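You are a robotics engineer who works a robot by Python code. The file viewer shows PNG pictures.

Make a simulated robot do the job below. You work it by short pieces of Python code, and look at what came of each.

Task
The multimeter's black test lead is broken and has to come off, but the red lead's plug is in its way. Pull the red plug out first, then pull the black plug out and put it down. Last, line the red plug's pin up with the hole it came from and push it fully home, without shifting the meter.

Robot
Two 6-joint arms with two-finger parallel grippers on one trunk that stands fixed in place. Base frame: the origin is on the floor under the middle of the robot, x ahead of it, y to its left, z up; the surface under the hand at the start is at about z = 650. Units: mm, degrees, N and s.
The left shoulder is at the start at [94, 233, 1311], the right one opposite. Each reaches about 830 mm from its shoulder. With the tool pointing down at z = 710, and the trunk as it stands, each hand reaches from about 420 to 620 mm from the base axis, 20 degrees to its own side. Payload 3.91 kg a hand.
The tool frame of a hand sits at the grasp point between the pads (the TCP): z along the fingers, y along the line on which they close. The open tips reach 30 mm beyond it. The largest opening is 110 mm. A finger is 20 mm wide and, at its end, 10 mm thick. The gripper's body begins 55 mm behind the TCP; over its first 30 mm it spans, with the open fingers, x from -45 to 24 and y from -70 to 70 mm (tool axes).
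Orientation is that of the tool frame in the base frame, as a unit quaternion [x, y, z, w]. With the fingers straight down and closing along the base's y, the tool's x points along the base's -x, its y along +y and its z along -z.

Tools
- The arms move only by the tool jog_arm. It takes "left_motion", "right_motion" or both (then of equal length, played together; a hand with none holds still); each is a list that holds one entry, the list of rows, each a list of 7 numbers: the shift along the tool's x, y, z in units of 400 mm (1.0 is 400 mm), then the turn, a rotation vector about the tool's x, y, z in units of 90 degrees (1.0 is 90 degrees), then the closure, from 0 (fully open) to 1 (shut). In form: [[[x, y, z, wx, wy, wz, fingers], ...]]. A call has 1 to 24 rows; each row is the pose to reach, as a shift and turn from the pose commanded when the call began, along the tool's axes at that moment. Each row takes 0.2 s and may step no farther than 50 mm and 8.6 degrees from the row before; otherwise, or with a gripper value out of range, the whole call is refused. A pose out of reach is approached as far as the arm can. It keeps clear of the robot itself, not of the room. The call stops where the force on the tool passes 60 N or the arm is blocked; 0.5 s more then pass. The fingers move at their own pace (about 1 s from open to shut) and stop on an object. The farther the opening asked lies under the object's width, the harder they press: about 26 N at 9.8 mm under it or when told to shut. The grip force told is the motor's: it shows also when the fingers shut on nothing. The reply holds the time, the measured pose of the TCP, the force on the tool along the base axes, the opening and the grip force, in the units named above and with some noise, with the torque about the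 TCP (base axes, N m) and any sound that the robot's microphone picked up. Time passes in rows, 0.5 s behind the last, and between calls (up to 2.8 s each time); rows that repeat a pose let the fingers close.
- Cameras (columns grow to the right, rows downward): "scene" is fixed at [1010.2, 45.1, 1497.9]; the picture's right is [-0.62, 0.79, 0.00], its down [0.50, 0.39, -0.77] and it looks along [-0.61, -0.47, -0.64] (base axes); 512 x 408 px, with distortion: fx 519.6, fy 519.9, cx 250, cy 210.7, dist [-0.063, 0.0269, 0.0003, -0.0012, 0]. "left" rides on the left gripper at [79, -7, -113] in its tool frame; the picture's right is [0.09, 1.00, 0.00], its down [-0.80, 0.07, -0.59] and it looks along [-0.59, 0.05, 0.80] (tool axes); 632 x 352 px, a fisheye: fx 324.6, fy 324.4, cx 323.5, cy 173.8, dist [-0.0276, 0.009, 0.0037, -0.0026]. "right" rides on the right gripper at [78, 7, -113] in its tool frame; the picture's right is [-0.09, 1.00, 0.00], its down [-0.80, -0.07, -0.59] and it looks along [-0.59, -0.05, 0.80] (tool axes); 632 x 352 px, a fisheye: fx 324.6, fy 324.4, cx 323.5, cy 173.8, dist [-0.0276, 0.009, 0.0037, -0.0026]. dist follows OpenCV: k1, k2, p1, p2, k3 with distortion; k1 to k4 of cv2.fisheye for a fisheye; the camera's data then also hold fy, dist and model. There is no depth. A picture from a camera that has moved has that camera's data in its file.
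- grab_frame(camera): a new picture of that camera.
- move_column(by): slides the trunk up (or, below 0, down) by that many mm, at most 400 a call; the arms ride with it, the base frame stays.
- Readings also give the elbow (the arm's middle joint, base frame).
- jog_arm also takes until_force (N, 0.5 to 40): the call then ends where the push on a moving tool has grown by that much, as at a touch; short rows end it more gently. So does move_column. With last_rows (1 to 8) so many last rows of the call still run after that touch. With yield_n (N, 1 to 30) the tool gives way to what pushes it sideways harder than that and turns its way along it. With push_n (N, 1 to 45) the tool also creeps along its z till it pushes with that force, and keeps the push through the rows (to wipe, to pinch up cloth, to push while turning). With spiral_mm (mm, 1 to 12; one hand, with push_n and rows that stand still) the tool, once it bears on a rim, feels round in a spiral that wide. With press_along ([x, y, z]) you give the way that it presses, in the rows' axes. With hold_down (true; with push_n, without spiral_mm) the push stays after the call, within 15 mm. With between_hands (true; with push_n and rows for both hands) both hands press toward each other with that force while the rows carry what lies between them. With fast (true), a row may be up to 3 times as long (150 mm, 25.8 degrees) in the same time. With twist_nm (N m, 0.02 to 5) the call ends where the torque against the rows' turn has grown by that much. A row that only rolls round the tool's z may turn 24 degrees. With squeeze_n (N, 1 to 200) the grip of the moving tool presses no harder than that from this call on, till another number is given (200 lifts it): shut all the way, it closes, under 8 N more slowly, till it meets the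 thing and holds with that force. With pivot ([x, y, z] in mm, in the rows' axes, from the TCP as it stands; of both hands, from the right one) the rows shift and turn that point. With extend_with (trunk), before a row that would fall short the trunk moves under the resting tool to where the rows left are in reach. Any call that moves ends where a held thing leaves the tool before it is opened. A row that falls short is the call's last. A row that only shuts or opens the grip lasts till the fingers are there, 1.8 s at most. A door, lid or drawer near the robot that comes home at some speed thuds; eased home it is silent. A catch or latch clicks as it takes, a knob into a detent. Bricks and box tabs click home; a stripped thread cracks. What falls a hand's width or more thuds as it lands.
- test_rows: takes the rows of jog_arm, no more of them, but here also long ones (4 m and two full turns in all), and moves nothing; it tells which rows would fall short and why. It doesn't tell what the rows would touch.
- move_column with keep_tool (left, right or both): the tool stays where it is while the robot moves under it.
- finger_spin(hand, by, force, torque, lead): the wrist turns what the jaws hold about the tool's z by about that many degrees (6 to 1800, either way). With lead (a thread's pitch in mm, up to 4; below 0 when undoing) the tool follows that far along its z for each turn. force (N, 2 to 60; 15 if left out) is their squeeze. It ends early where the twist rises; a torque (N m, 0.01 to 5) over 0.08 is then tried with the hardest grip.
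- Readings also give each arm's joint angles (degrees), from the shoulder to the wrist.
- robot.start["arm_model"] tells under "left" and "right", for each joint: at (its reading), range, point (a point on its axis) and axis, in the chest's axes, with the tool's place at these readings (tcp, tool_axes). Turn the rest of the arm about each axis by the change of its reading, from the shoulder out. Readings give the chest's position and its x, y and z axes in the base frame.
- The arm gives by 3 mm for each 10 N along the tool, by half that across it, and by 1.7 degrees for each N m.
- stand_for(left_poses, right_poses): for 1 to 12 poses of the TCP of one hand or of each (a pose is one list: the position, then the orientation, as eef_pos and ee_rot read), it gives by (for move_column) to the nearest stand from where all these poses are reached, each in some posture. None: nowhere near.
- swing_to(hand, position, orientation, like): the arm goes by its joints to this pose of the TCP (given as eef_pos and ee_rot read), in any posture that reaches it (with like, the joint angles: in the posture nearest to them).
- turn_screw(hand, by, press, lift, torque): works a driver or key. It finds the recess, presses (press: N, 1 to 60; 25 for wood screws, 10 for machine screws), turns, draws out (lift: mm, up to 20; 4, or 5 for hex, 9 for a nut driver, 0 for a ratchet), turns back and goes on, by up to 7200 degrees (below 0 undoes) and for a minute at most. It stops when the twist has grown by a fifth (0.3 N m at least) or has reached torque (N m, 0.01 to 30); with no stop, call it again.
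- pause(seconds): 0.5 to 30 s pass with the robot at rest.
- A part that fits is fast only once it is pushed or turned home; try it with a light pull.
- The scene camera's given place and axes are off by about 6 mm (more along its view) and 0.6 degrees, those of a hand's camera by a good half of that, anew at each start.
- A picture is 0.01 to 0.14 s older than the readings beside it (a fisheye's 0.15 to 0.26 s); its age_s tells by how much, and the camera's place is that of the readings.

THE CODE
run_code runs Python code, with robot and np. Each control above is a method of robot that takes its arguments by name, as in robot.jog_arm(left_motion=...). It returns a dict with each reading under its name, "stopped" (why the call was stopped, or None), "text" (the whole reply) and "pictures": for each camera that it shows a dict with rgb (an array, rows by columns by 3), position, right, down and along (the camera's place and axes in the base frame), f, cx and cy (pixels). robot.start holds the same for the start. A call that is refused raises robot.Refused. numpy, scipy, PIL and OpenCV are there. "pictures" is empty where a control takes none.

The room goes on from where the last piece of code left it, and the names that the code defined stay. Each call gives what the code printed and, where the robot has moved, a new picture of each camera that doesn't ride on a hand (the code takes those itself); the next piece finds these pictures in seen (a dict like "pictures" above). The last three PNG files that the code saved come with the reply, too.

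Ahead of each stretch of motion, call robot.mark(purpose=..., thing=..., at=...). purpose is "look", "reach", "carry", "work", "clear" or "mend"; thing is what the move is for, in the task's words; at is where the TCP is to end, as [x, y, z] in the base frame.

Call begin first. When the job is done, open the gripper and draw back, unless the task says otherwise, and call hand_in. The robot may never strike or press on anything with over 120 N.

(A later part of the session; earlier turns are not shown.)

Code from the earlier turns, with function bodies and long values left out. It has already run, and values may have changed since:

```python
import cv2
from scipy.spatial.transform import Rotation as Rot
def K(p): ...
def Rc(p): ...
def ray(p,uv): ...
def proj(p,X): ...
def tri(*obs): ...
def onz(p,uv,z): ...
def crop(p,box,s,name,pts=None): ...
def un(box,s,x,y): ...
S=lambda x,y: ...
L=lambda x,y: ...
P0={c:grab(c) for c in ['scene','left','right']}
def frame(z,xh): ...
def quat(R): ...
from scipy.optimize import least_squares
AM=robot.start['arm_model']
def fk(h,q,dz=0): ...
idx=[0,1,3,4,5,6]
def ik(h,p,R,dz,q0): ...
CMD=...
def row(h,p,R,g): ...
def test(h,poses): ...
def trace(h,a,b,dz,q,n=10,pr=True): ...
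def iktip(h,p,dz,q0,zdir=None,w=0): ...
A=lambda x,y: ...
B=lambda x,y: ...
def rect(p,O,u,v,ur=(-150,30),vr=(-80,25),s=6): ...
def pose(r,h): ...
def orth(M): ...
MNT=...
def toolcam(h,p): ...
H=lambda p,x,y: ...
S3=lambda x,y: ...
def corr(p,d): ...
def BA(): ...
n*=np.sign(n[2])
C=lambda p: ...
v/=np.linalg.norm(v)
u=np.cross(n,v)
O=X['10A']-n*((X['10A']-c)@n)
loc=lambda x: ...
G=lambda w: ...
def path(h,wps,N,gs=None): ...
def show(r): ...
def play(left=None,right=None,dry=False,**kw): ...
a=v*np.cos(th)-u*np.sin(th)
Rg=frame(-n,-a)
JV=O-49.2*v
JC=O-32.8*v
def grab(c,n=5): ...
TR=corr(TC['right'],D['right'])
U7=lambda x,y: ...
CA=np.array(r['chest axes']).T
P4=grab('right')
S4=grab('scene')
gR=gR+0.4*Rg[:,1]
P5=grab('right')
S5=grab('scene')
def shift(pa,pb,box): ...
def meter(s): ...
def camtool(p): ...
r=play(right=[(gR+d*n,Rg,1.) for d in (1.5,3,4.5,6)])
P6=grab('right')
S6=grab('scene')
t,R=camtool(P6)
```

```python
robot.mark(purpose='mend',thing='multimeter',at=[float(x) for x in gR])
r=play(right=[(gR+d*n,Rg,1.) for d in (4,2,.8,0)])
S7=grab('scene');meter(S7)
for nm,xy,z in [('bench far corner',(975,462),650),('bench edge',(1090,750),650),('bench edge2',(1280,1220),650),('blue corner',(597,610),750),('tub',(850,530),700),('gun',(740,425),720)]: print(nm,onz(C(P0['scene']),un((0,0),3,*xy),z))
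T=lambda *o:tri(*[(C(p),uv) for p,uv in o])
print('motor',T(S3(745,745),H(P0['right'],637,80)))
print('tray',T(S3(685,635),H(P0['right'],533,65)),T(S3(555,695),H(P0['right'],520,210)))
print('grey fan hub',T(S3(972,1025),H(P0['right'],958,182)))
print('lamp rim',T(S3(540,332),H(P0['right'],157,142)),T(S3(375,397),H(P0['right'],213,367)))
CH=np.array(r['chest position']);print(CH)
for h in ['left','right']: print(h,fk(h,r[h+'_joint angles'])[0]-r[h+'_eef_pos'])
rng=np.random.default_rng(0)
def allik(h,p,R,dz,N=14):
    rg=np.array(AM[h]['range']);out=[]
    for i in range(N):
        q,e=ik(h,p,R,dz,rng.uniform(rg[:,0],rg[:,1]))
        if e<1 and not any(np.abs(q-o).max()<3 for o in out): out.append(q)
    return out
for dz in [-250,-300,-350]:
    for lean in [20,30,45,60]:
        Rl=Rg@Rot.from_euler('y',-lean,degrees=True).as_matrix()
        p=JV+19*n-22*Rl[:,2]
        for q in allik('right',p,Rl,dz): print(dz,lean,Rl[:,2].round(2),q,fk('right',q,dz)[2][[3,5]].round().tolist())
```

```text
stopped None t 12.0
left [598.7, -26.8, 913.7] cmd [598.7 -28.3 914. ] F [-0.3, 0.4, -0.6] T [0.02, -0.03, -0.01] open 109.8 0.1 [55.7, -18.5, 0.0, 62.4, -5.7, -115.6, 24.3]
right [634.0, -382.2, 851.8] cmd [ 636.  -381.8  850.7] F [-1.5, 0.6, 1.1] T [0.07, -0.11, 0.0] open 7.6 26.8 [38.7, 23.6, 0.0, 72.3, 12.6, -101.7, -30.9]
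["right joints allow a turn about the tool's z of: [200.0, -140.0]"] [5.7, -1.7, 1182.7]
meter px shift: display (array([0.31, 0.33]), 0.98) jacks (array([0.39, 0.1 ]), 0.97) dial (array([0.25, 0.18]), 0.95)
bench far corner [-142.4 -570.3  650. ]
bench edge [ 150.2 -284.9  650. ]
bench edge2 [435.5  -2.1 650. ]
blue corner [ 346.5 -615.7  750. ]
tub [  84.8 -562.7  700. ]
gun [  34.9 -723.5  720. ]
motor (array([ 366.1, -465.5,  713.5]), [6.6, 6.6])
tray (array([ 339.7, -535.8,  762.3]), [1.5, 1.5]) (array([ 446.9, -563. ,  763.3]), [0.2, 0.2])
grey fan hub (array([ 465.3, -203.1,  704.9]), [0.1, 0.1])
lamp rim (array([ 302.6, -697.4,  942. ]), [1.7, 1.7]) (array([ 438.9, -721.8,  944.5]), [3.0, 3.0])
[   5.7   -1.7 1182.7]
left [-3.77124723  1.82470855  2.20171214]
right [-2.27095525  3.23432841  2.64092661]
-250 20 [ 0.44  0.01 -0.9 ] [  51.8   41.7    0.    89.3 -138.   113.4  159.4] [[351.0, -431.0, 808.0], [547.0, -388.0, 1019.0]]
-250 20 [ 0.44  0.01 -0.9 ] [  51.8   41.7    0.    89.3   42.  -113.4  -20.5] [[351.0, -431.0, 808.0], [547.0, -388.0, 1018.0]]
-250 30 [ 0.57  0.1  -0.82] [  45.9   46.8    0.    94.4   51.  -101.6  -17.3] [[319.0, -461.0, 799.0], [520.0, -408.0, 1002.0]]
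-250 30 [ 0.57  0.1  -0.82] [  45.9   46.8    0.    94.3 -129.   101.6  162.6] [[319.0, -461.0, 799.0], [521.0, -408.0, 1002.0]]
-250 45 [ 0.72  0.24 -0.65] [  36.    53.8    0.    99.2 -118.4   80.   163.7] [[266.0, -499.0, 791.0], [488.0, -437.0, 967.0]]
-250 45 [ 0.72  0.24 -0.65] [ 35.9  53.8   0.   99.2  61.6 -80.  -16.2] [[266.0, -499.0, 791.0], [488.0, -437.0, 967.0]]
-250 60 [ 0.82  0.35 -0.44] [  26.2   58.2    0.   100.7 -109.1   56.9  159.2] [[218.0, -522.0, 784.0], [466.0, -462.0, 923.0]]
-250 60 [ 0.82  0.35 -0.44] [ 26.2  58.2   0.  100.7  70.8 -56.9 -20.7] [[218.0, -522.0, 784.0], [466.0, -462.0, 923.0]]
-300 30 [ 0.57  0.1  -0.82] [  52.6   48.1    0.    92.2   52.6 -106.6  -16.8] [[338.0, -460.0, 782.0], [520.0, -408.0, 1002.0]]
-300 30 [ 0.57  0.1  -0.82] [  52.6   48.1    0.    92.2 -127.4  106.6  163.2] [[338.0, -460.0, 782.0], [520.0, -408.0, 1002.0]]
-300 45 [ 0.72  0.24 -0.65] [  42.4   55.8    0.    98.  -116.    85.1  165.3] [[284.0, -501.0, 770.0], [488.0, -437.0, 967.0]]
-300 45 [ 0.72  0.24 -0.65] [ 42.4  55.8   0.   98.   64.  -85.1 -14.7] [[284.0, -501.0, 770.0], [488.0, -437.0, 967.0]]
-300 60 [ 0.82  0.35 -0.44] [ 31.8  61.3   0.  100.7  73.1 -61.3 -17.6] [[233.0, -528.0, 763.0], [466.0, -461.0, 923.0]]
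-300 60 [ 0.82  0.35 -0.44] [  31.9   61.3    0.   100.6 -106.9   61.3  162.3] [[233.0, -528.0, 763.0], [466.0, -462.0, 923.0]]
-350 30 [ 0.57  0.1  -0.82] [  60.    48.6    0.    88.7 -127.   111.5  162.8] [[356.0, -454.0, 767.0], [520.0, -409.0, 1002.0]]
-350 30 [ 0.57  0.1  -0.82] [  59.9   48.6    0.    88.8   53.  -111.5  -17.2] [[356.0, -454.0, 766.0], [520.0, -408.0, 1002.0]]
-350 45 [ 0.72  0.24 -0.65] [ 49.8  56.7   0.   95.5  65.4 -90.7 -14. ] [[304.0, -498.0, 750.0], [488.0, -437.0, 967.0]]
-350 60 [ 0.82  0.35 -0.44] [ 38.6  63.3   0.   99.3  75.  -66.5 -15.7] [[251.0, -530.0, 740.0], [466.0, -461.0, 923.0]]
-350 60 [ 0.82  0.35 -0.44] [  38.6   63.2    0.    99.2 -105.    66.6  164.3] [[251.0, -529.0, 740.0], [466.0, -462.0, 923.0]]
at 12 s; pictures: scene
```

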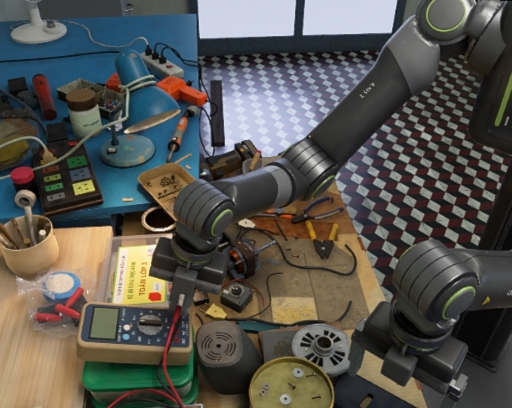

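```python
OFF={'left':np.array([3.5,-3,-1.8]),'right':np.array([2.8,-3.8,-2.6])}
_fk=fk
def fk(h,q,dz=0):
    p,R,J=_fk(h,q,dz);return p+OFF[h],R,J
def iktip(h,p,dz,q0,L=30):
    rg=np.array(AM[h]['range'])[idx]
    def f(x):
        q=np.zeros(7);q[idx]=x;pp,RR,_=fk(h,q,dz)
        return pp+L*RR[:,2]-p
    s=least_squares(f,np.clip(np.array(q0,float)[idx],rg[:,0]+.1,rg[:,1]-.1),bounds=(rg[:,0],rg[:,1]),max_nfev=80)
    q=np.zeros(7);q[idx]=s.x
    return q.round(1),round(float(np.linalg.norm(s.fun[:3])),1)
for vv in [5,-10,-25,-35]:
    tgt=O+vv*v+14*u+10*n
    for dz in [-130,-160,-200,-230,-260,-290]:
        q,e=iktip('left',tgt,dz,[75,-22,0,15,80,-35,60]);pp,RR,J=fk('left',q,dz)
        print(vv,tgt.round(),dz,q,e,RR[:,2].round(2))
for dz in [-130,-160,-200,-230,-260]:
    for lean in [0,10,20,25,30]:
        Rl=Rg@Rot.from_euler('y',-lean,degrees=True).as_matrix()
        out=[]
        for p in [JV+19*n,JV+50*n,JC+9*n]:
            q,e=ik('right',p-22*Rl[:,2],Rl,dz,[50,40,0,85,40,-110,-20]);out+=[q[5],e,fk('right',q,dz)[2][3].round()]
        print(dz,lean,*out)
```

```text
5 [ 671. -340.  816.] -130 [ 77.4 -23.    0.    4.9  84.5 -35.9  60.4] 15.9 [ 0.29 -0.91 -0.29]
5 [ 671. -340.  816.] -160 [ 80.2 -23.    0.    4.9  84.6 -36.4  56.5] 7.6 [ 0.28 -0.92 -0.27]
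5 [ 671. -340.  816.] -200 [ 86.1 -22.7   0.    3.8  79.  -38.1  48.7] 0.0 [ 0.26 -0.91 -0.32]
5 [ 671. -340.  816.] -230 [ 78.  -22.3   0.   17.8  80.1 -40.3  59.7] 0.0 [ 0.25 -0.95 -0.16]
5 [ 671. -340.  816.] -260 [  77.3  -22.     0.    21.4   83.4  -40.9 -130. ] 0.0 [ 0.24 -0.97 -0.09]
5 [ 671. -340.  816.] -290 [ 76.5 -22.    0.   27.3  79.6 -40.9  72. ] 0.0 [ 0.25 -0.97 -0.05]
-10 [ 661. -351.  816.] -130 [ 77.6 -23.    0.    4.8  85.1 -39.1  61.4] 22.7 [ 0.23 -0.93 -0.28]
-10 [ 661. -351.  816.] -160 [ 80.4 -23.    0.    4.7  85.2 -39.7  58.8] 14.5 [ 0.23 -0.94 -0.27]
-10 [ 661. -351.  816.] -200 [ 84.2 -23.    0.    4.7  85.3 -40.   48.8] 4.1 [ 0.22 -0.94 -0.25]
-10 [ 661. -351.  816.] -230 [ 84.6 -22.7   0.   10.2  78.5 -41.9  29.4] 0.0 [ 0.21 -0.94 -0.26]
-10 [ 661. -351.  816.] -260 [  82.3  -22.2    0.    16.5   79.9  -43.3 -128. ] 0.0 [ 0.2  -0.96 -0.18]
-10 [ 661. -351.  816.] -290 [ 79.6 -22.3   0.   23.   81.9 -42.7  60.2] 0.0 [ 0.21 -0.98 -0.08]
-25 [ 650. -361.  816.] -130 [ 77.7 -23.    0.    4.6  85.6 -42.1  60. ] 30.2 [ 0.18 -0.94 -0.27]
-25 [ 650. -361.  816.] -160 [ 80.6 -23.    0.    4.6  85.7 -42.7   9.7] 22.2 [ 0.17 -0.95 -0.26]
-25 [ 650. -361.  816.] -200 [ 84.6 -23.    0.    4.5  85.8 -43.1  61.3] 11.9 [ 0.17 -0.95 -0.25]
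-25 [ 650. -361.  816.] -230 [ 87.5 -23.    0.    4.5  85.8 -43.   78. ] 4.4 [ 0.17 -0.96 -0.24]
-25 [ 650. -361.  816.] -260 [  84.   -23.     0.    12.8   85.3  -43.2 -172. ] 0.0 [ 0.17 -0.97 -0.16]
-25 [ 650. -361.  816.] -290 [  84.9  -22.4    0.    18.    78.   -45.2 -117.1] 0.0 [ 0.16 -0.97 -0.18]
-35 [ 643. -368.  816.] -130 [ 77.9 -23.    0.    4.5  85.9 -44.   60. ] 35.5 [ 0.15 -0.95 -0.27]
-35 [ 643. -368.  816.] -160 [  80.8  -23.     0.     4.4   86.   -44.6 -145. ] 27.6 [ 0.14 -0.96 -0.26]
-35 [ 643. -368.  816.] -200 [ 84.8 -23.    0.    4.4  86.1 -45.1 170.3] 17.4 [ 0.13 -0.96 -0.25]
-35 [ 643. -368.  816.] -230 [ 87.7 -23.    0.    4.4  86.1 -45.   59.7] 10.0 [ 0.14 -0.96 -0.24]
-35 [ 643. -368.  816.] -260 [  90.7  -23.     0.     4.4   86.   -44.5 -169.7] 2.8 [ 0.14 -0.96 -0.24]
-35 [ 643. -368.  816.] -290 [ 88.  -22.8   0.   14.4  78.  -45.8  13.8] 0.0 [ 0.15 -0.96 -0.22]
-130 0 -115.0 12.3 [ 359. -370.  875.] -115.0 28.5 [ 360. -378.  884.] -115.0 3.0 [ 368. -354.  878.]
-130 10 -111.4 0.0 [ 337. -394.  865.] -115.0 2.2 [ 345. -397.  878.] -109.4 0.0 [ 345. -379.  863.]
-130 20 -101.8 0.0 [ 308. -422.  856.] -106.0 0.0 [ 317. -425.  869.] -100.5 0.0 [ 317. -406.  852.]
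-130 25 -96.1 0.0 [ 292. -435.  852.] -100.2 0.0 [ 301. -439.  866.] -95.2 0.0 [ 302. -419.  847.]
-130 30 -89.9 0.0 [ 276. -447.  849.] -93.8 0.0 [ 284. -452.  863.] -89.3 0.0 [ 286. -431.  843.]
-160 0 -115.0 24.6 [ 364. -378.  859.] -115.0 39.9 [ 365. -386.  868.] -115.0 15.7 [ 374. -359.  861.]
-160 10 -114.7 0.0 [ 348. -397.  852.] -115.0 12.6 [ 349. -406.  863.] -112.8 0.0 [ 355. -383.  849.]
-160 20 -105.1 0.0 [ 319. -426.  842.] -109.1 0.0 [ 329. -428.  857.] -103.9 0.0 [ 327. -411.  837.]
-160 25 -99.4 0.0 [ 303. -440.  839.] -103.3 0.0 [ 312. -443.  853.] -98.6 0.0 [ 312. -424.  832.]
-160 30 -93.1 0.0 [ 286. -453.  836.] -96.9 0.0 [ 296. -456.  850.] -92.6 0.0 [ 296. -437.  829.]
-200 0 -115.0 39.6 [ 371. -386.  839.] -115.0 53.8 [ 371. -396.  850.] -115.0 31.2 [ 383. -366.  843.]
-200 10 -115.0 12.7 [ 354. -407.  832.] -115.0 25.4 [ 355. -417.  845.] -115.0 6.9 [ 365. -389.  831.]
-200 20 -109.3 0.0 [ 333. -429.  826.] -113.2 0.0 [ 344. -430.  842.] -108.2 0.0 [ 342. -414.  821.]
-200 25 -103.6 0.0 [ 318. -444.  822.] -107.4 0.0 [ 328. -445.  838.] -102.8 0.0 [ 327. -429.  816.]
-200 30 -97.3 0.0 [ 301. -458.  819.] -101.0 0.0 [ 311. -460.  835.] -96.9 0.0 [ 311. -442.  811.]
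-230 0 -115.0 50.0 [ 376. -392.  825.] -115.0 63.4 [ 375. -402.  837.] -115.0 41.9 [ 390. -370.  830.]
-230 10 -115.0 22.4 [ 358. -414.  819.] -115.0 34.3 [ 359. -423.  832.] -115.0 17.0 [ 370. -395.  817.]
-230 20 -112.3 0.0 [ 344. -431.  815.] -115.0 3.1 [ 352. -432.  832.] -111.2 0.0 [ 352. -416.  809.]
-230 25 -106.6 0.0 [ 329. -446.  811.] -110.4 0.0 [ 339. -445.  828.] -105.9 0.0 [ 338. -430.  804.]
-230 30 -100.3 0.0 [ 312. -460.  807.] -104.0 0.0 [ 322. -461.  824.] -99.9 0.0 [ 322. -445.  799.]
-260 0 -115.0 59.7 [ 381. -397.  813.] -115.0 72.4 [ 380. -406.  825.] -115.0 51.7 [ 397. -371.  820.]
-260 10 -115.0 31.4 [ 363. -420.  805.] -115.0 42.8 [ 363. -429.  820.] -115.0 26.4 [ 375. -401.  804.]
-260 20 -115.0 0.5 [ 355. -431.  805.] -115.0 11.2 [ 356. -437.  820.] -114.0 0.0 [ 363. -416.  799.]
-260 25 -109.6 0.0 [ 340. -446.  800.] -113.2 0.0 [ 350. -444.  818.] -108.8 0.0 [ 349. -431.  793.]
-260 30 -103.3 0.0 [ 324. -461.  796.] -107.0 0.0 [ 334. -460.  814.] -102.9 0.0 [ 333. -446.  788.]
at 12 s; pictures: none, as the robot has not moved
```

```python
def Lpose(vv,uu,hh,z):
    Rl=frame(z,n);return O+vv*v+uu*u+hh*n-Rl@[-10,0,30],Rl
for vv in [5,-5,-15,-25]:
    for z in [(.2,-.96,-.2),(.2,-.97,-.1),(.2,-.98,0),(.3,-.95,-.1)]:
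        p,Rl=Lpose(vv,15,0,z)
        print(vv,z,robot.stand_for(left_poses=[[float(x) for x in p]+quat(Rl)])['text'],[ (lambda s:(s[0][1],s[0][3],s[1]))(ik('left',p,Rl,dz,[80,-22,0,20,80,-40,80])) for dz in (-230,-260)])
crop(P0['scene'],(170,180,330,320),7,'a.png');crop(P0['right'],(220,0,400,130),7,'b.png');crop(S7,(240,110,380,240),7,'c.png',proj(C(S7),r['right_elbow']))
```

```text
5 (0.2, -0.96, -0.2) by: None [(np.float64(-21.6), np.float64(7.1), 5.2), (np.float64(-20.9), np.float64(7.1), 1.6)]
5 (0.2, -0.97, -0.1) by: None [(np.float64(-21.6), np.float64(7.0), 6.2), (np.float64(-21.0), np.float64(7.1), 1.8)]
5 (0.2, -0.98, 0) by: None [(np.float64(-21.8), np.float64(7.0), 9.1), (np.float64(-21.3), np.float64(7.0), 3.9)]
5 (0.3, -0.95, -0.1) by: None [(np.float64(-23.0), np.float64(18.4), 3.7), (np.float64(-23.0), np.float64(26.2), 3.4)]
-5 (0.2, -0.96, -0.2) by: None [(np.float64(-22.4), np.float64(7.0), 3.6), (np.float64(-21.7), np.float64(8.0), 0.0)]
-5 (0.2, -0.97, -0.1) by: None [(np.float64(-22.4), np.float64(7.0), 4.6), (np.float64(-21.8), np.float64(7.0), 0.1)]
-5 (0.2, -0.98, 0) by: None [(np.float64(-22.7), np.float64(7.0), 7.5), (np.float64(-22.1), np.float64(7.0), 2.3)]
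-5 (0.3, -0.95, -0.1) by: None [(np.float64(-23.0), np.float64(2.0), 8.5), (np.float64(-23.0), np.float64(21.7), 9.6)]
-15 (0.2, -0.96, -0.2) by: None [(np.float64(-23.0), np.float64(5.3), 2.7), (np.float64(-22.8), np.float64(15.5), 0.0)]
-15 (0.2, -0.97, -0.1) by: None [(np.float64(-23.0), np.float64(5.2), 3.9), (np.float64(-22.9), np.float64(15.1), 0.0)]
-15 (0.2, -0.98, 0) by: None [(np.float64(-23.0), np.float64(5.2), 7.5), (np.float64(-22.9), np.float64(7.0), 0.8)]
-15 (0.3, -0.95, -0.1) by: None [(np.float64(-23.0), np.float64(2.0), 15.3), (np.float64(-23.0), np.float64(2.0), 14.6)]
-25 (0.2, -0.96, -0.2) by: None [(np.float64(-23.0), np.float64(3.0), 9.3), (np.float64(-23.0), np.float64(2.0), 3.7)]
-25 (0.2, -0.97, -0.1) by: None [(np.float64(-23.0), np.float64(3.2), 10.2), (np.float64(-23.0), np.float64(2.0), 4.7)]
-25 (0.2, -0.98, 0) by: None [(np.float64(-23.0), np.float64(3.7), 13.0), (np.float64(-23.0), np.float64(2.2), 6.7)]
-25 (0.3, -0.95, -0.1) by: None [(np.float64(-23.0), np.float64(2.0), 22.8), (np.float64(-23.0), np.float64(2.0), 20.5)]
at 12 s; pictures: scene, a.png, b.png, c.png
```

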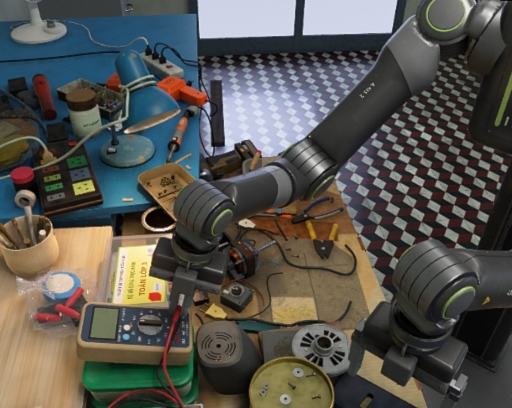

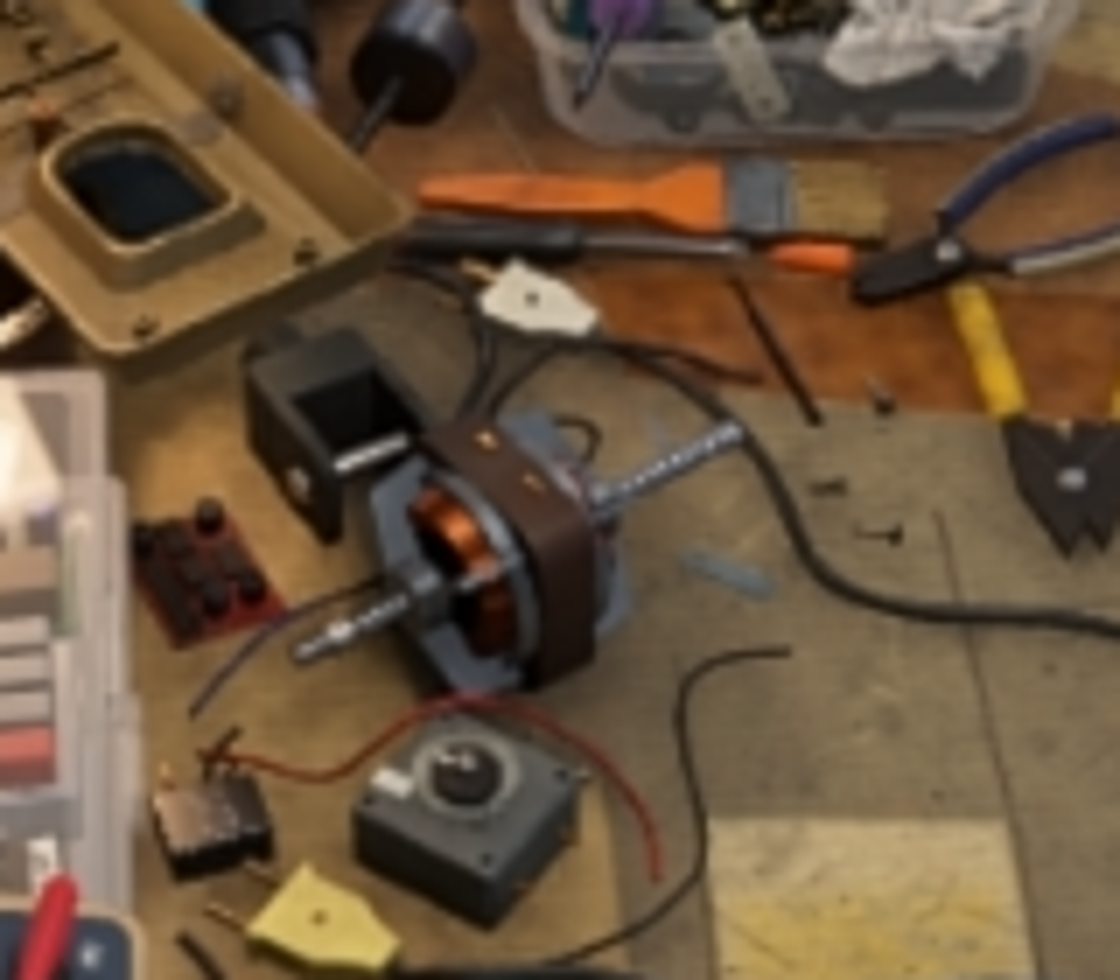

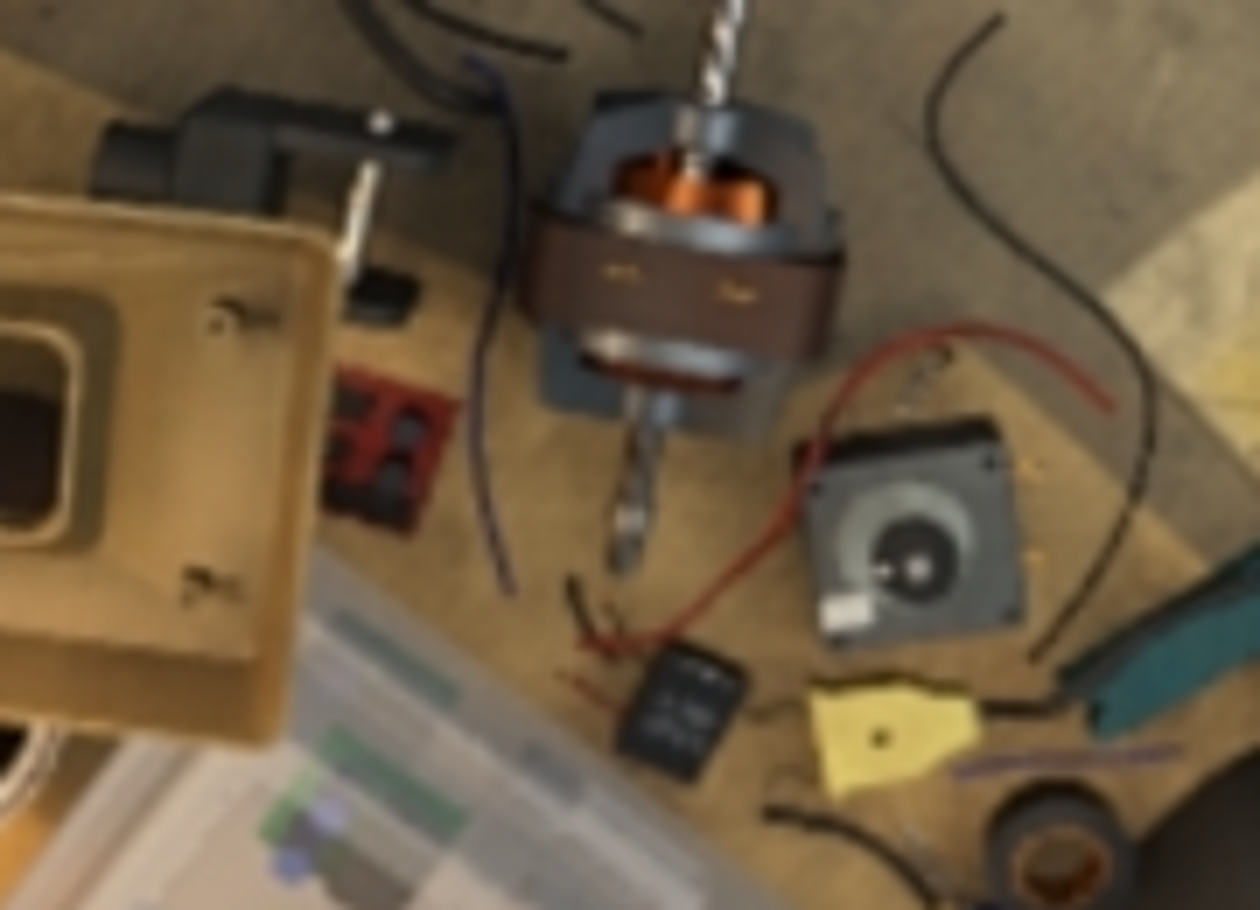

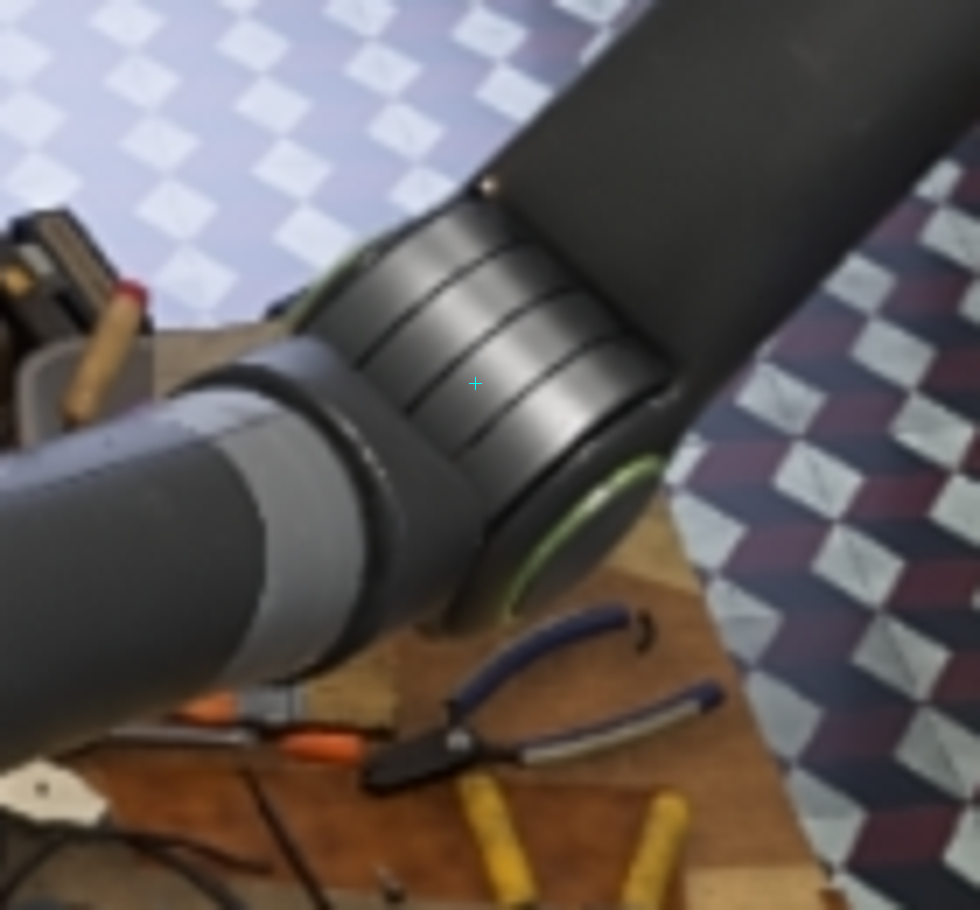

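```python
Sa=lambda x,y:(P0['scene'],un((170,180),7,x,y));Rb=lambda x,y:(P0['right'],un((220,0),7,x,y))
print('motor',T(Sa(487,440),Rb(622,272)),T(Sa(533,484),Rb(738,292)),'timer',T(Sa(465,763),Rb(916,568)),'bolt',T(Sa(405,441),Rb(372,165)),'tray',T(Sa(412,212),Rb(335,240)))
qL=np.array(r['left_joint angles'])
def jpath(h,qa,qb,N,g):
    return [fk(h,qa+(qb-qa)*t)[:2]+(g,) for t in np.arange(1,N+1)/N]
Rlean=Rg@Rot.from_euler('y',-25,degrees=True).as_matrix()
def probe(vv,z,dz):
    p,Rl=Lpose(vv,15,0,z);p=p-[0,0,dz]
    pre=p+[0,80,0]
    qb,e=ik('left',pre,Rl,0,[70,-20,0,35,80,-50,80])
    lp=jpath('left',qL,qb,7,0.)+[(p+[0,d,0],Rl,0.) for d in [80,70,60,50,40,30,25,20,15,10,5,0]]
    rp=[(np.array([600,-520,850.]),Rlean,1.)]*len(lp)
    print(vv,z,dz,qb,e,play(left=lp,right=rp,dry=True))
for vv in [5,-15]:
    for dz in [-230,-260,-290]: probe(vv,(.23,-.96,-.15),dz)
```

```text
motor (array([ 365.1, -483.9,  716.9]), [1.3, 1.3]) (array([ 371.7, -460.2,  716.9]), [1.1, 1.1]) timer (array([ 450.1, -424.3,  683.5]), [1.4, 1.4]) bolt (array([ 342. , -540.6,  667.7]), [3.2, 3.2]) tray (array([ 341.2, -532.9,  768.7]), [1.6, 1.6])
5 (0.23, -0.96, -0.15) -230 [ 61.3 -18.1   0.   47.   64.6 -54.2 109. ] 0.0 left hand would fall short: row 19 (row 19: joint 2 at its end (1 is at the shoulder); short by 7.0 mm and 0.0 degrees; the last pose is in reach with the trunk moved by -50.0 mm; with extend_with the robot looks for a place from which the rows are in reach)
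5 (0.23, -0.96, -0.15) -260 [ 63.2 -17.8   0.   49.6  62.7 -55.6 113.9] 0.0 every row is in reach
5 (0.23, -0.96, -0.15) -290 [ 65.6 -17.3   0.   51.3  61.5 -56.7 118.3] 0.0 every row is in reach
-15 (0.23, -0.96, -0.15) -230 [ 59.6 -20.4   0.   49.8  61.1 -54.1 111. ] 0.0 left hand would fall short: row 10, 11, 12, 13, 14, 15, 16, 17, 18, 19 (row 10: the arm would meet the robot's body; short by 4.0 mm and 0.0 degrees; the last pose is in reach with the trunk moved by -150.0 mm; with extend_with the robot looks for a place from which the rows are in reach)
-15 (0.23, -0.96, -0.15) -260 [ 61.7 -20.1   0.   52.2  59.3 -55.5 115.8] 0.0 left hand would fall short: row 12, 13, 14, 15, 16, 17, 18, 19 (row 12: the arm would meet the robot's body; short by 11.0 mm and 0.0 degrees; the last pose is in reach with the trunk moved by -150.0 mm; with extend_with the robot looks for a place from which the rows are in reach)
-15 (0.23, -0.96, -0.15) -290 [ 64.2 -19.7   0.   53.9  58.1 -56.7 120.2] 0.0 left hand would fall short: row 15, 16, 17, 18, 19 (row 15: the arm would meet the robot's body; short by 4.0 mm and 0.0 degrees; the last pose is in reach with the trunk moved by -100.0 mm; with extend_with the robot looks for a place from which the rows are in reach)
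at 12 s; pictures: scene
```

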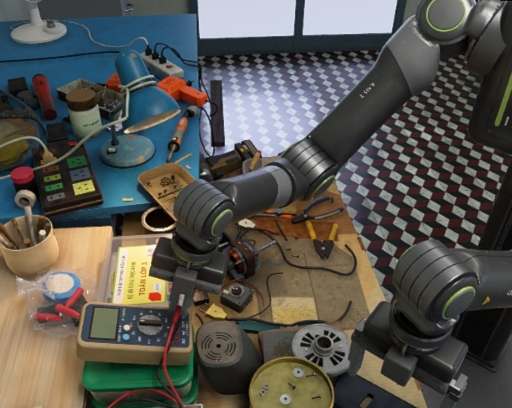

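```python
def probe(vv,z,dz):
    p,Rl=Lpose(vv,15,0,z);p=p-[0,0,dz]
    d0=np.array([.4,1,0])
    qb,e=ik('left',p+80*d0,Rl,0,[70,-20,0,35,80,-50,80]);qe,e2=ik('left',p,Rl,0,qb)
    lp=jpath('left',qL,qb,7,0.)+[(p+d*d0,Rl,0.) for d in [80,70,60,50,40,30,25,20,15,10,5,0]]
    rp=[(np.array([600,-520,850.]),Rlean,1.)]*len(lp)
    print(vv,z,dz,qe,e2,play(left=lp,right=rp,dry=True)[:150])
for vv in [0,-10,-20]:
    for dz in [-245,-270]:
        for z in [(.05,-.98,-.2),(.13,-.97,-.2),(.21,-.96,-.2)]: probe(vv,z,dz)
def axes(h,q):
    m=AM[h];R=np.eye(3);out=[]
    for i in range(7):
        a_=np.array(m['axis'][i]);out.append(CA@R@a_);R=R@Rot.from_rotvec(a_*np.radians(q[i]-m['at'][i])).as_matrix()
    return out
def elbow_clear(q,dz):
    e=fk('right',q,dz)[2][3];ax=axes('right',q)[3];out=[]
    for P_ in [[(x,y,720) for x in range(345,395,5) for y in range(-505,-435,5)],[(341+t*106,-533-t*30,769) for t in np.linspace(0,1,10)]]:
        d=np.array(P_)-e;al=np.abs(d@ax);ra=np.linalg.norm(d-np.outer(d@ax,ax),axis=1)
        out.append(round(np.hypot(np.maximum(al-48,0),np.maximum(ra-50,0)).min()))
    return e.round(),out
for dz in [-245,-270,-290]:
    for lean in [22,25,28,32,40]:
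        Rl=Rg@Rot.from_euler('y',-lean,degrees=True).as_matrix();out=[]
        for p in [JV+19*n,JV+50*n,JC+9*n]:
            q,e=ik('right',p-24*Rl[:,2],Rl,dz,[50,40,0,85,40,-110,-20]);out+=[q[5],e,*elbow_clear(q,dz)]
        print(dz,lean,*out)
```

```text
0 (0.05, -0.98, -0.2) -245 [ 86.3 -20.3   0.    7.1  87.9 -49.   84.6] 21.7 left hand would fall short: row 7, 8, 9, 10, 11, 12, 13, 14, 15, 16, 17, 18, 19 (row 7: joint 3 at its end (1 is at the shoulder); short by 22.0 mm an
0 (0.13, -0.97, -0.2) -245 [ 86.3 -21.    0.    7.1  87.4 -45.6  86.7] 11.2 left hand would fall short: row 7, 8, 9, 10, 11, 12, 13, 14, 15, 16, 17, 18, 19 (row 7: the arm is stretched; short by 21.0 mm and 10.0 degrees; no cl
0 (0.21, -0.96, -0.2) -245 [ 86.3 -21.7   0.    7.   87.  -41.8  89. ] 1.3 left hand would fall short: row 18, 19 (row 18: the arm is stretched; short by 8.0 mm and 1.0 degrees; the last pose is in reach with the trunk moved 
0 (0.05, -0.98, -0.2) -270 [ 88.7 -19.7   0.    7.1  87.8 -49.8  87.1] 19.2 left hand would fall short: row 7, 8, 9, 10, 11, 12, 13, 14, 15, 16, 17, 18, 19 (row 7: the arm is stretched; short by 23.0 mm and 10.0 degrees; no cl
0 (0.13, -0.97, -0.2) -270 [ 88.8 -20.4   0.    7.1  87.1 -46.4  89.5] 8.7 left hand would fall short: row 11, 12, 13, 14, 15, 16, 17, 18, 19 (row 11: joint 3 at its end (1 is at the shoulder); short by 13.0 mm and 1.0 degree
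0 (0.21, -0.96, -0.2) -270 [ 91.6 -21.1   0.    2.   90.9 -42.5  87.9] 0.9 left hand would fall short: row 19 (row 19: the arm would meet the robot's body; short by 3.0 mm and 0.0 degrees; the last pose is in reach with the t
-10 (0.05, -0.98, -0.2) -245 [ 86.4 -21.1   0.    7.1  87.8 -48.5  84.8] 20.0 left hand would fall short: row 7, 8, 9, 10, 11, 12, 13, 14, 15, 16, 17, 18, 19 (row 7: the arm is stretched; short by 21.0 mm and 10.0 degrees; no cl
-10 (0.13, -0.97, -0.2) -245 [ 86.5 -21.8   0.    7.   87.3 -45.   86.9] 9.6 left hand would fall short: row 11, 12, 13, 14, 15, 16, 17, 18, 19 (row 11: the arm is stretched; short by 13.0 mm and 0.0 degrees; no clear posture r
-10 (0.21, -0.96, -0.2) -245 [ 88.4 -22.5   0.    3.5  90.2 -41.1  86.2] 0.0 left hand would fall short: row 18, 19 (row 18: the arm would meet the robot's body; short by 6.0 mm and 0.0 degrees; the last pose is in reach with t
-10 (0.05, -0.98, -0.2) -270 [ 88.9 -20.5   0.    7.1  87.7 -49.3  87.3] 17.5 left hand would fall short: row 7, 8, 9, 10, 11, 12, 13, 14, 15, 16, 17, 18, 19 (row 7: the arm is stretched; short by 23.0 mm and 10.0 degrees; no cl
-10 (0.13, -0.97, -0.2) -270 [ 89.  -21.2   0.    7.   87.  -45.9  89.7] 7.1 left hand would fall short: row 12, 13, 14, 15, 16, 17, 18, 19 (row 12: the arm is stretched; short by 10.0 mm and 0.0 degrees; no clear posture reach
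-10 (0.21, -0.96, -0.2) -270 [ 91.8 -21.9   0.    2.   90.9 -41.9  88.1] 2.4 left hand would fall short: row 19 (row 19: the arm would meet the robot's body; short by 6.0 mm and 0.0 degrees; the last pose is in reach with the t
-20 (0.05, -0.98, -0.2) -245 [ 86.6 -21.9   0.    7.   87.7 -48.   84.9] 18.5 left hand would fall short: row 7, 8, 9, 10, 11, 12, 13, 14, 15, 16, 17, 18, 19 (row 7: the arm is stretched; short by 21.0 mm and 10.0 degrees; no cl
-20 (0.13, -0.97, -0.2) -245 [ 86.6 -22.6   0.    7.   87.2 -44.5  87.1] 8.1 left hand would fall short: row 12, 13, 14, 15, 16, 17, 18, 19 (row 12: the arm is stretched; short by 13.0 mm and 0.0 degrees; no clear posture reach
-20 (0.21, -0.96, -0.2) -245 [ 89.4 -23.    0.    2.   91.6 -41.1  85.2] 3.4 left hand would fall short: row 17, 18, 19 (row 17: the arm would meet the robot's body; short by 6.0 mm and 0.0 degrees; no clear posture reaches the
-20 (0.05, -0.98, -0.2) -270 [ 89.1 -21.3   0.    7.1  87.6 -48.8  87.5] 16.0 left hand would fall short: row 7, 8, 9, 10, 11, 12, 13, 14, 15, 16, 17, 18, 19 (row 7: the arm is stretched; short by 22.0 mm and 10.0 degrees; no cl
-20 (0.13, -0.97, -0.2) -270 [ 89.2 -22.    0.    7.   86.9 -45.3  89.9] 5.6 left hand would fall short: row 13, 14, 15, 16, 17, 18, 19 (row 13: the arm is stretched; short by 6.0 mm and 0.0 degrees; no clear posture reaches th
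-20 (0.21, -0.96, -0.2) -270 [ 92.1 -22.8   0.    2.   90.8 -41.3  88.3] 3.8 left hand would fall short: row 17, 18, 19 (row 17: the arm would meet the robot's body; short by 4.0 mm and 0.0 degrees; no clear posture reaches the
-245 22 -111.8 0.0 [ 344. -437.  809.] [25, 38] -115.0 1.4 [ 353. -437.  826.] [42, 50] -110.8 0.0 [ 352. -423.  803.] [30, 47]
-245 25 -108.3 0.0 [ 334. -447.  806.] [19, 34] -112.0 0.0 [ 345. -446.  824.] [37, 46] -107.6 0.0 [ 343. -432.  799.] [21, 37]
-245 28 -104.6 0.0 [ 324. -456.  803.] [17, 30] -108.3 0.0 [ 335. -455.  821.] [33, 40] -104.1 0.0 [ 334. -441.  796.] [13, 31]
-245 32 -99.3 0.0 [ 310. -468.  801.] [19, 27] -103.0 0.0 [ 321. -467.  818.] [32, 34] -99.1 0.0 [ 321. -452.  792.] [8, 27]
-245 40 -87.7 0.0 [ 281. -489.  797.] [31, 28] -91.2 0.0 [ 291. -490.  813.] [39, 26] -88.1 0.0 [ 293. -473.  786.] [14, 27]
-270 22 -114.2 0.0 [ 353. -437.  801.] [20, 33] -115.0 8.0 [ 356. -441.  817.] [32, 41] -113.2 0.0 [ 361. -422.  794.] [23, 46]
-270 25 -110.8 0.0 [ 344. -446.  798.] [12, 26] -114.4 0.0 [ 354. -444.  816.] [31, 39] -110.0 0.0 [ 352. -432.  791.] [15, 35]
-270 28 -107.1 0.0 [ 334. -456.  795.] [7, 22] -110.7 0.0 [ 345. -453.  813.] [26, 33] -106.5 0.0 [ 343. -441.  788.] [6, 25]
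-270 32 -101.8 0.0 [ 320. -468.  792.] [7, 18] -105.5 0.0 [ 331. -466.  809.] [22, 26] -101.6 0.0 [ 330. -452.  783.] [0, 17]
-270 40 -90.3 0.0 [ 291. -490.  787.] [17, 18] -93.9 0.0 [ 301. -490.  804.] [26, 17] -90.6 0.0 [ 303. -474.  776.] [2, 17]
-290 22 -115.0 3.0 [ 358. -438.  794.] [13, 30] -115.0 13.2 [ 359. -443.  809.] [24, 33] -115.0 0.0 [ 368. -421.  789.] [19, 49]
-290 25 -112.7 0.0 [ 351. -445.  791.] [7, 22] -115.0 3.5 [ 358. -444.  809.] [24, 33] -111.8 0.0 [ 359. -430.  784.] [10, 37]
-290 28 -109.0 0.0 [ 341. -454.  788.] [1, 15] -112.7 0.0 [ 352. -451.  807.] [20, 28] -108.4 0.0 [ 350. -440.  781.] [1, 25]
-290 32 -103.8 0.0 [ 328. -467.  785.] [0, 11] -107.5 0.0 [ 339. -464.  803.] [16, 21] -103.5 0.0 [ 338. -452.  776.] [0, 12]
-290 40 -92.3 0.0 [ 298. -490.  779.] [7, 11] -96.0 0.0 [ 309. -489.  796.] [15, 11] -92.7 0.0 [ 310. -475.  768.] [0, 10]
at 12 s; pictures: scene
```

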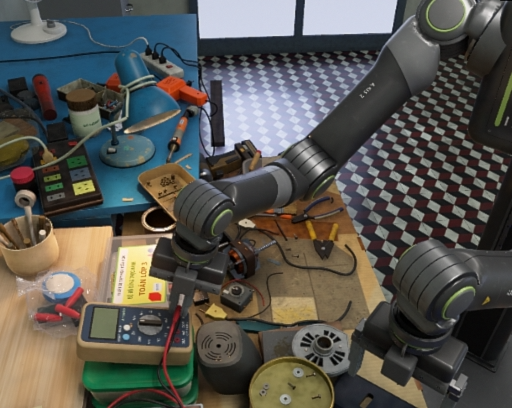

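```python
DZ=-275
for vv,uu in [(-10,18),(-18,19),(0,15)]:
  for z in [(.22,-.96,-.17),(.26,-.95,-.17)]:
    p,Rl=Lpose(vv,uu,0,z);p=p-[0,0,DZ];d0=np.array([0,1,1.])
    qb,e=ik('left',p+35*d0,Rl,0,[70,-20,0,35,80,-50,80]);qe,e2=ik('left',p,Rl,0,qb)
    lp=jpath('left',qL,qb,10,0.)+[(p+d*d0,Rl,0.) for d in [30,25,20,15,10,5,0]]
    rp=[(np.array([600,-520,850.]),Rlean,1.)]*len(lp)
    print(vv,uu,z,qb,e,qe,e2,play(left=lp,right=rp,dry=True)[:150])
```

```text
-10 18 (0.22, -0.96, -0.17) [ 72.9 -21.    0.   42.8  60.4 -51.9 119. ] 0.0 [ 78.6 -22.9   0.   25.6  71.2 -43.5 105.6] 0.0 left hand would fall short: row 17 (row 17: the arm would meet the robot's body; short by 8.0 mm and 0.0 degrees; the last pose is in reach with the t
-10 18 (0.26, -0.95, -0.17) [ 71.1 -22.    0.   46.   55.9 -51.  123.1] 0.0 [ 78.5 -23.    0.   26.1  69.9 -42.6 107.6] 6.1 left hand would fall short: row 12, 13, 14, 15, 16, 17 (row 12: the arm would meet the robot's body; short by 9.0 mm and 0.0 degrees; the last pose is
-18 19 (0.22, -0.96, -0.17) [ 72.1 -21.9   0.   44.3  58.8 -52.  120.2] 0.0 [ 80.2 -23.    0.   23.1  73.6 -43.7 103.7] 5.0 left hand would fall short: row 13, 14, 15, 16, 17 (row 13: the arm would meet the robot's body; short by 10.0 mm and 0.0 degrees; the last pose is in
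-18 19 (0.26, -0.95, -0.17) [ 70.4 -22.9   0.   47.3  54.2 -51.1 124.1] 0.0 [ 80.2 -23.    0.   23.2  72.8 -42.7 105.3] 11.4 left hand would fall short: row 8, 9, 10, 11, 12, 13, 14, 15, 16, 17 (row 8: the arm would meet the robot's body; short by 6.0 mm and 2.0 degrees; no 
0 15 (0.22, -0.96, -0.17) [ 74.5 -19.7   0.   39.7  63.2 -51.4 117. ] 0.0 [ 81.9 -21.7   0.   19.7  77.  -43.  100.8] 0.0 every row is in reach
0 15 (0.26, -0.95, -0.17) [ 72.6 -20.8   0.   43.3  58.5 -50.4 121.3] 0.0 [ 78.  -22.8   0.   26.8  69.  -41.9 108.4] 0.0 left hand would fall short: row 17 (row 17: the arm would meet the robot's body; short by 4.0 mm and 0.0 degrees; the last pose is in reach with the t
at 12 s; pictures: scene
```

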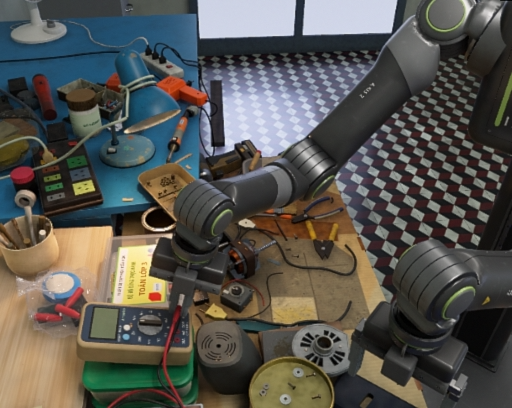

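```python
zl=(.205,-.96,-.18)
for vv,uu in [(-7,19),(-5,17),(-3,17)]:
    p,Rl=Lpose(vv,uu,-2,zl);p=p-[0,0,DZ];d0=np.array([0,1,1.])
    qb,e=ik('left',p+35*d0,Rl,0,[70,-20,0,35,80,-50,80]);qe,e2=ik('left',p,Rl,0,qb)
    lp=jpath('left',qL,qb,10,0.)+[(p+d*d0,Rl,0.) for d in [30,25,20,15,10,5,0]]
    rp=[(np.array([600,-520,850.]),Rlean,1.)]*len(lp)
    print(vv,uu,qb,e,qe,e2,play(left=lp,right=rp,dry=True)[:150])
pHold,RL=Lpose(-5,18,0,zl)
preL=pHold+[0,35,35]-np.array([0,0,DZ])
qb,e=ik('left',preL,RL,0,[70,-20,0,35,80,-50,80])
def jpath2(h,qa,qb,pb,Rb_,N,g):
    pa,Ra,_=CMD[h];fa=fk(h,qa);fb=fk(h,qb);out=[]
    da=Rot.from_matrix(Ra@fa[1].T).as_rotvec();db=Rot.from_matrix(Rb_@fb[1].T).as_rotvec()
    for t in np.arange(1,N+1)/N:
        s=.6*t+.4*(3*t*t-2*t**3);p,R,_=fk(h,qa+(qb-qa)*s)
        out.append((p+(pa-fa[0])*(1-s)+(pb-fb[0])*s,Rot.from_rotvec(da*(1-s)+db*s).as_matrix()@R,g))
    return out
lp=jpath2('left',qL,qb,preL,RL,22,1.)
def steps(h,ps):
    ps=[CMD[h]]+ps;return max(np.linalg.norm(b[0]-a_[0]) for a_,b in zip(ps,ps[1:])),max(np.degrees(Rot.from_matrix(a_[1].T@b[1]).magnitude()) for a_,b in zip(ps,ps[1:]))
print(steps('left',lp),[(p[0].round().tolist(),p[1][:,2].round(1).tolist()) for p in lp[::3]])
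JV2=JV+.9*Rg[:,1]+.6*u
gR2=JV2+3.3*a+16*n-30*Rlean[:,2]
rp=[(gR,Rg,G(22))]*4+path('right',[(gR+12*n,Rg),(gR2+22*n,Rlean)],18,G(22))
print(steps('right',rp),play(left=lp,right=rp,dry=True))
```

```text
-7 19 [ 73.7 -20.3   0.   41.2  61.9 -52.7 117.5] 0.0 [ 80.2 -22.3   0.   22.7  73.7 -44.2 103.1] 0.0 every row is in reach
-5 17 [ 74.5 -20.    0.   39.8  62.9 -52.3 116.7] 0.0 [ 82.  -22.    0.   19.5  76.5 -43.7 100.7] 0.0 every row is in reach
-3 17 [ 74.7 -19.8   0.   39.5  63.3 -52.3 116.5] 0.0 [ 82.3 -21.8   0.   18.9  77.2 -43.7 100.2] 0.0 every row is in reach
(np.float64(20.251341217453724), np.float64(7.065110059440036)) [([603.0, -38.0, 916.0], [0.0, -0.0, -1.0]), ([615.0, -76.0, 927.0], [0.1, -0.2, -1.0]), ([627.0, -123.0, 947.0], [0.1, -0.4, -0.9]), ([635.0, -173.0, 978.0], [0.1, -0.6, -0.8]), ([640.0, -217.0, 1018.0], [0.1, -0.7, -0.6]), ([645.0, -251.0, 1062.0], [0.2, -0.9, -0.5]), ([650.0, -273.0, 1101.0], [0.2, -0.9, -0.3]), ([656.0, -284.0, 1131.0], [0.2, -1.0, -0.2])]
(np.float64(4.7561473563228), np.float64(1.9699673688952537)) every row is in reach
at 12 s; pictures: scene
```

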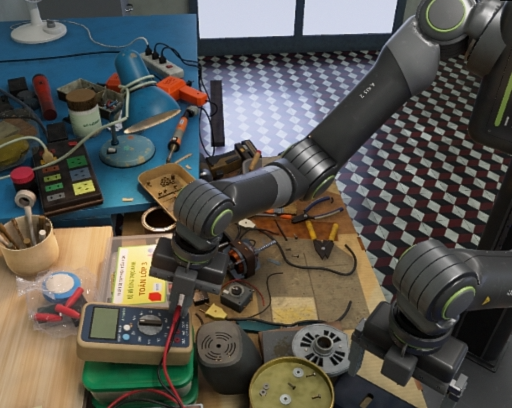

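```python
robot.mark(purpose='reach',thing='multimeter',at=[float(x) for x in pHold])
r=play(left=lp,right=rp)
S8=grab('scene');meter(S8);P8=grab('right')
print(r['right_elbow'])
crop(P8,(200,40,460,240),5,'a.png',proj(C(P8),[JV2,JV2+25*n,JV2+21*n+31*a]))
q,e=ik('right',*CMD['right'][:2],0,r['right_joint angles']);print(q,fk('right',q)[2][3])
q,e=ik('right',*CMD['right'][:2],DZ,r['right_joint angles']);print(q,e,elbow_clear(q,DZ))
```

```text
stopped None t 16.8
left [656.7, -285.1, 1129.7] cmd [ 656.1 -284.5 1130.7] F [-0.1, 0.0, 0.4] T [0.05, -0.03, 0.0] open 0.0 18.3 [74.0, -19.9, 0.0, 41.2, 62.4, -53.0, 117.3]
right [624.3, -382.2, 872.6] cmd [ 624.3 -381.8  872.6] F [0.3, 0.5, -0.6] T [0.01, 0.0, 0.02] open 21.9 0.0 [26.4, 32.4, 0.0, 89.4, 33.8, -84.2, -26.8]
["left joints allow a turn about the tool's z of: [280.0, -50.0]", "right joints allow a turn about the tool's z of: [200.0, -140.0]"] [6.1, -2.8, 1183.1]
meter px shift: display (array([0.34, 0.  ]), 0.99) jacks (array([ 0.35, -0.02]), 0.99) dial (array([ 0.27, -0.01]), 0.98)
[254.3, -409.4, 927.8]
[ 26.7  32.2   0.   89.1  33.6 -84.3 -26.9] [ 255.92509803 -408.50713774  931.6952129 ]
[  55.5   45.1    0.    92.2   48.5 -114.2  -16.4] 0.0 (array([ 354., -443.,  810.]), [25, 35])
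at 17 s; pictures: scene, a.png
```

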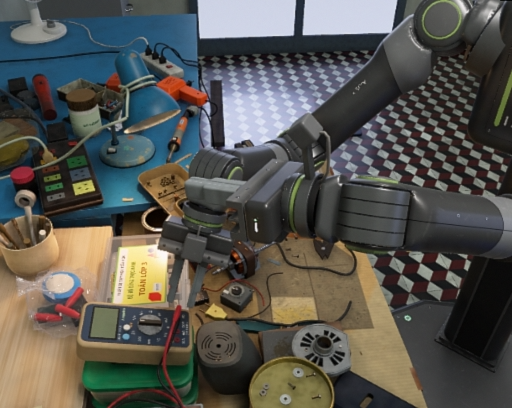

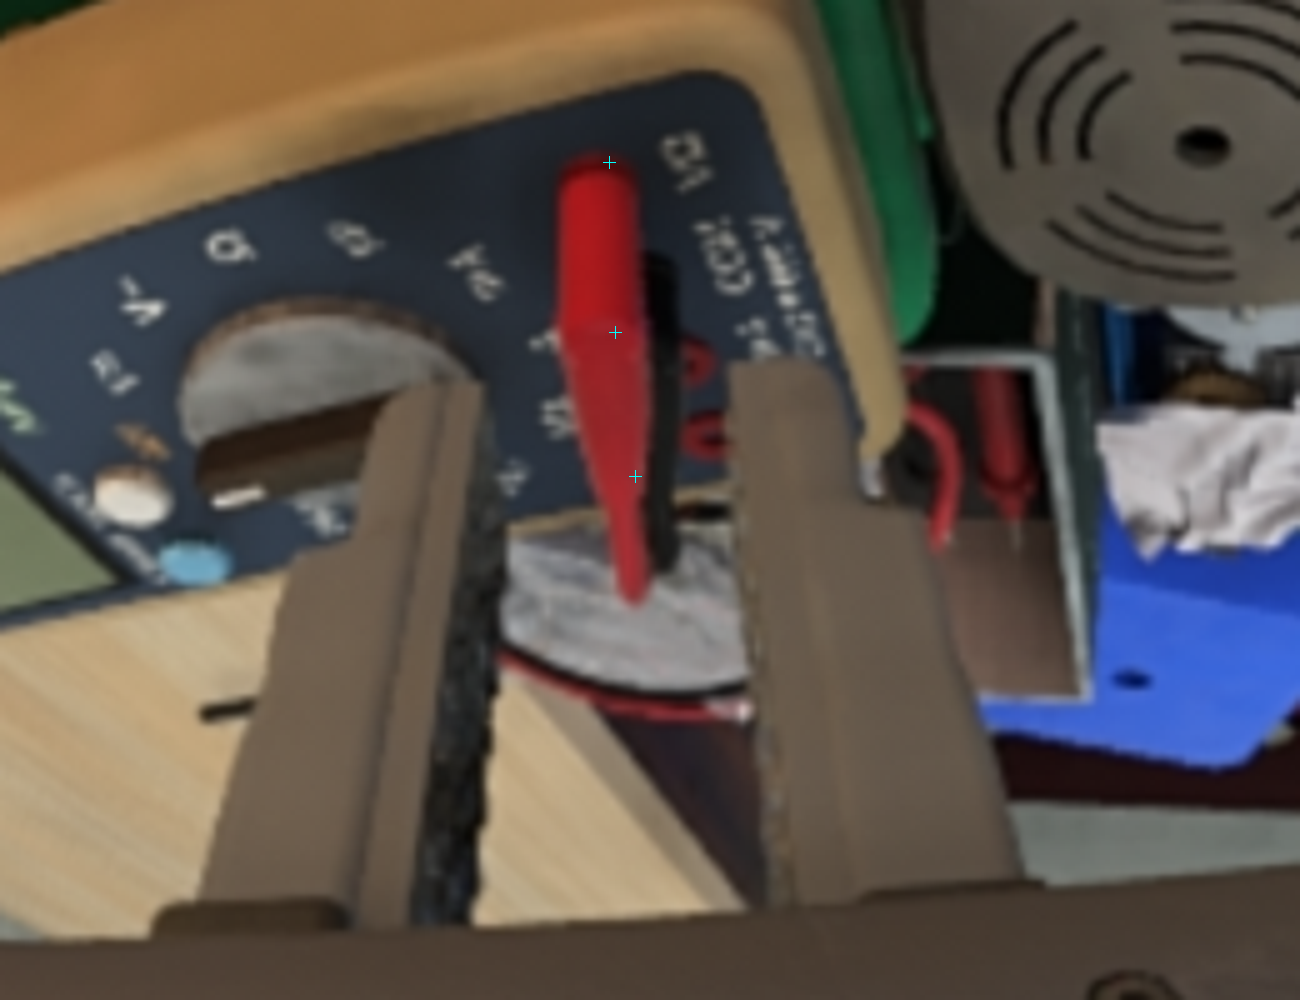

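```python
r=robot.move_column(by=DZ,keep_tool='right')
CMD['left'][0]=CMD['left'][0]+[0,0,DZ];show(r);print(r['right_elbow'],r['left_elbow'],r['left_ee_rot'],quat(RL),r['right_ee_rot'],quat(Rlean))
S9=grab('scene');meter(S9);P9=grab('right');L9=grab('left')
crop(P9,(200,40,460,240),5,'a.png',proj(C(P9),[JV2,JV2+25*n,JV2+21*n+31*a]))
crop(L9,(130,0,490,240),4,'b.png',proj(C(L9),[JV2,JV2+25*n,JV2+21*n+31*a,O]+[pHold+RL@[-10,y,30] for y in (-10,10)]))
crop(S9,(60,100,512,408),3,'c.png')
```

```text
stopped None t 21.5
left [656.0, -283.6, 855.5] cmd [ 656.1 -284.5  855.7] F [-0.4, -0.6, -0.5] T [-0.01, 0.01, 0.01] open 0.0 18.8 [73.9, -19.9, 0.0, 40.9, 62.6, -52.9, 117.0]
right [624.6, -382.1, 872.9] cmd [ 624.3 -381.8  872.6] F [-0.7, 0.5, 0.2] T [-0.01, -0.02, 0.04] open 21.9 0.0 [55.1, 45.2, 0.0, 92.6, 48.6, -114.0, -16.3]
[] [3.3, -2.4, 910.7]
[352.2, -446.6, 811.3] [380.4, 58.1, 812.9] [0.564, -0.522, 0.521, 0.37] [0.5651428056328736, -0.5203777659404025, 0.5224205722221318, 0.3699963995438065] [-0.278, 0.924, -0.045, 0.259] [-0.2771047848631296, 0.9238284317380981, -0.04670666997385354, 0.25994702132980546]
meter px shift: display (array([ 0.33, -0.02]), 0.99) jacks (array([ 0.34, -0.06]), 0.98) dial (array([ 0.32, -0.06]), 0.99)
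at 21 s; pictures: scene, a.png, b.png, c.png
```

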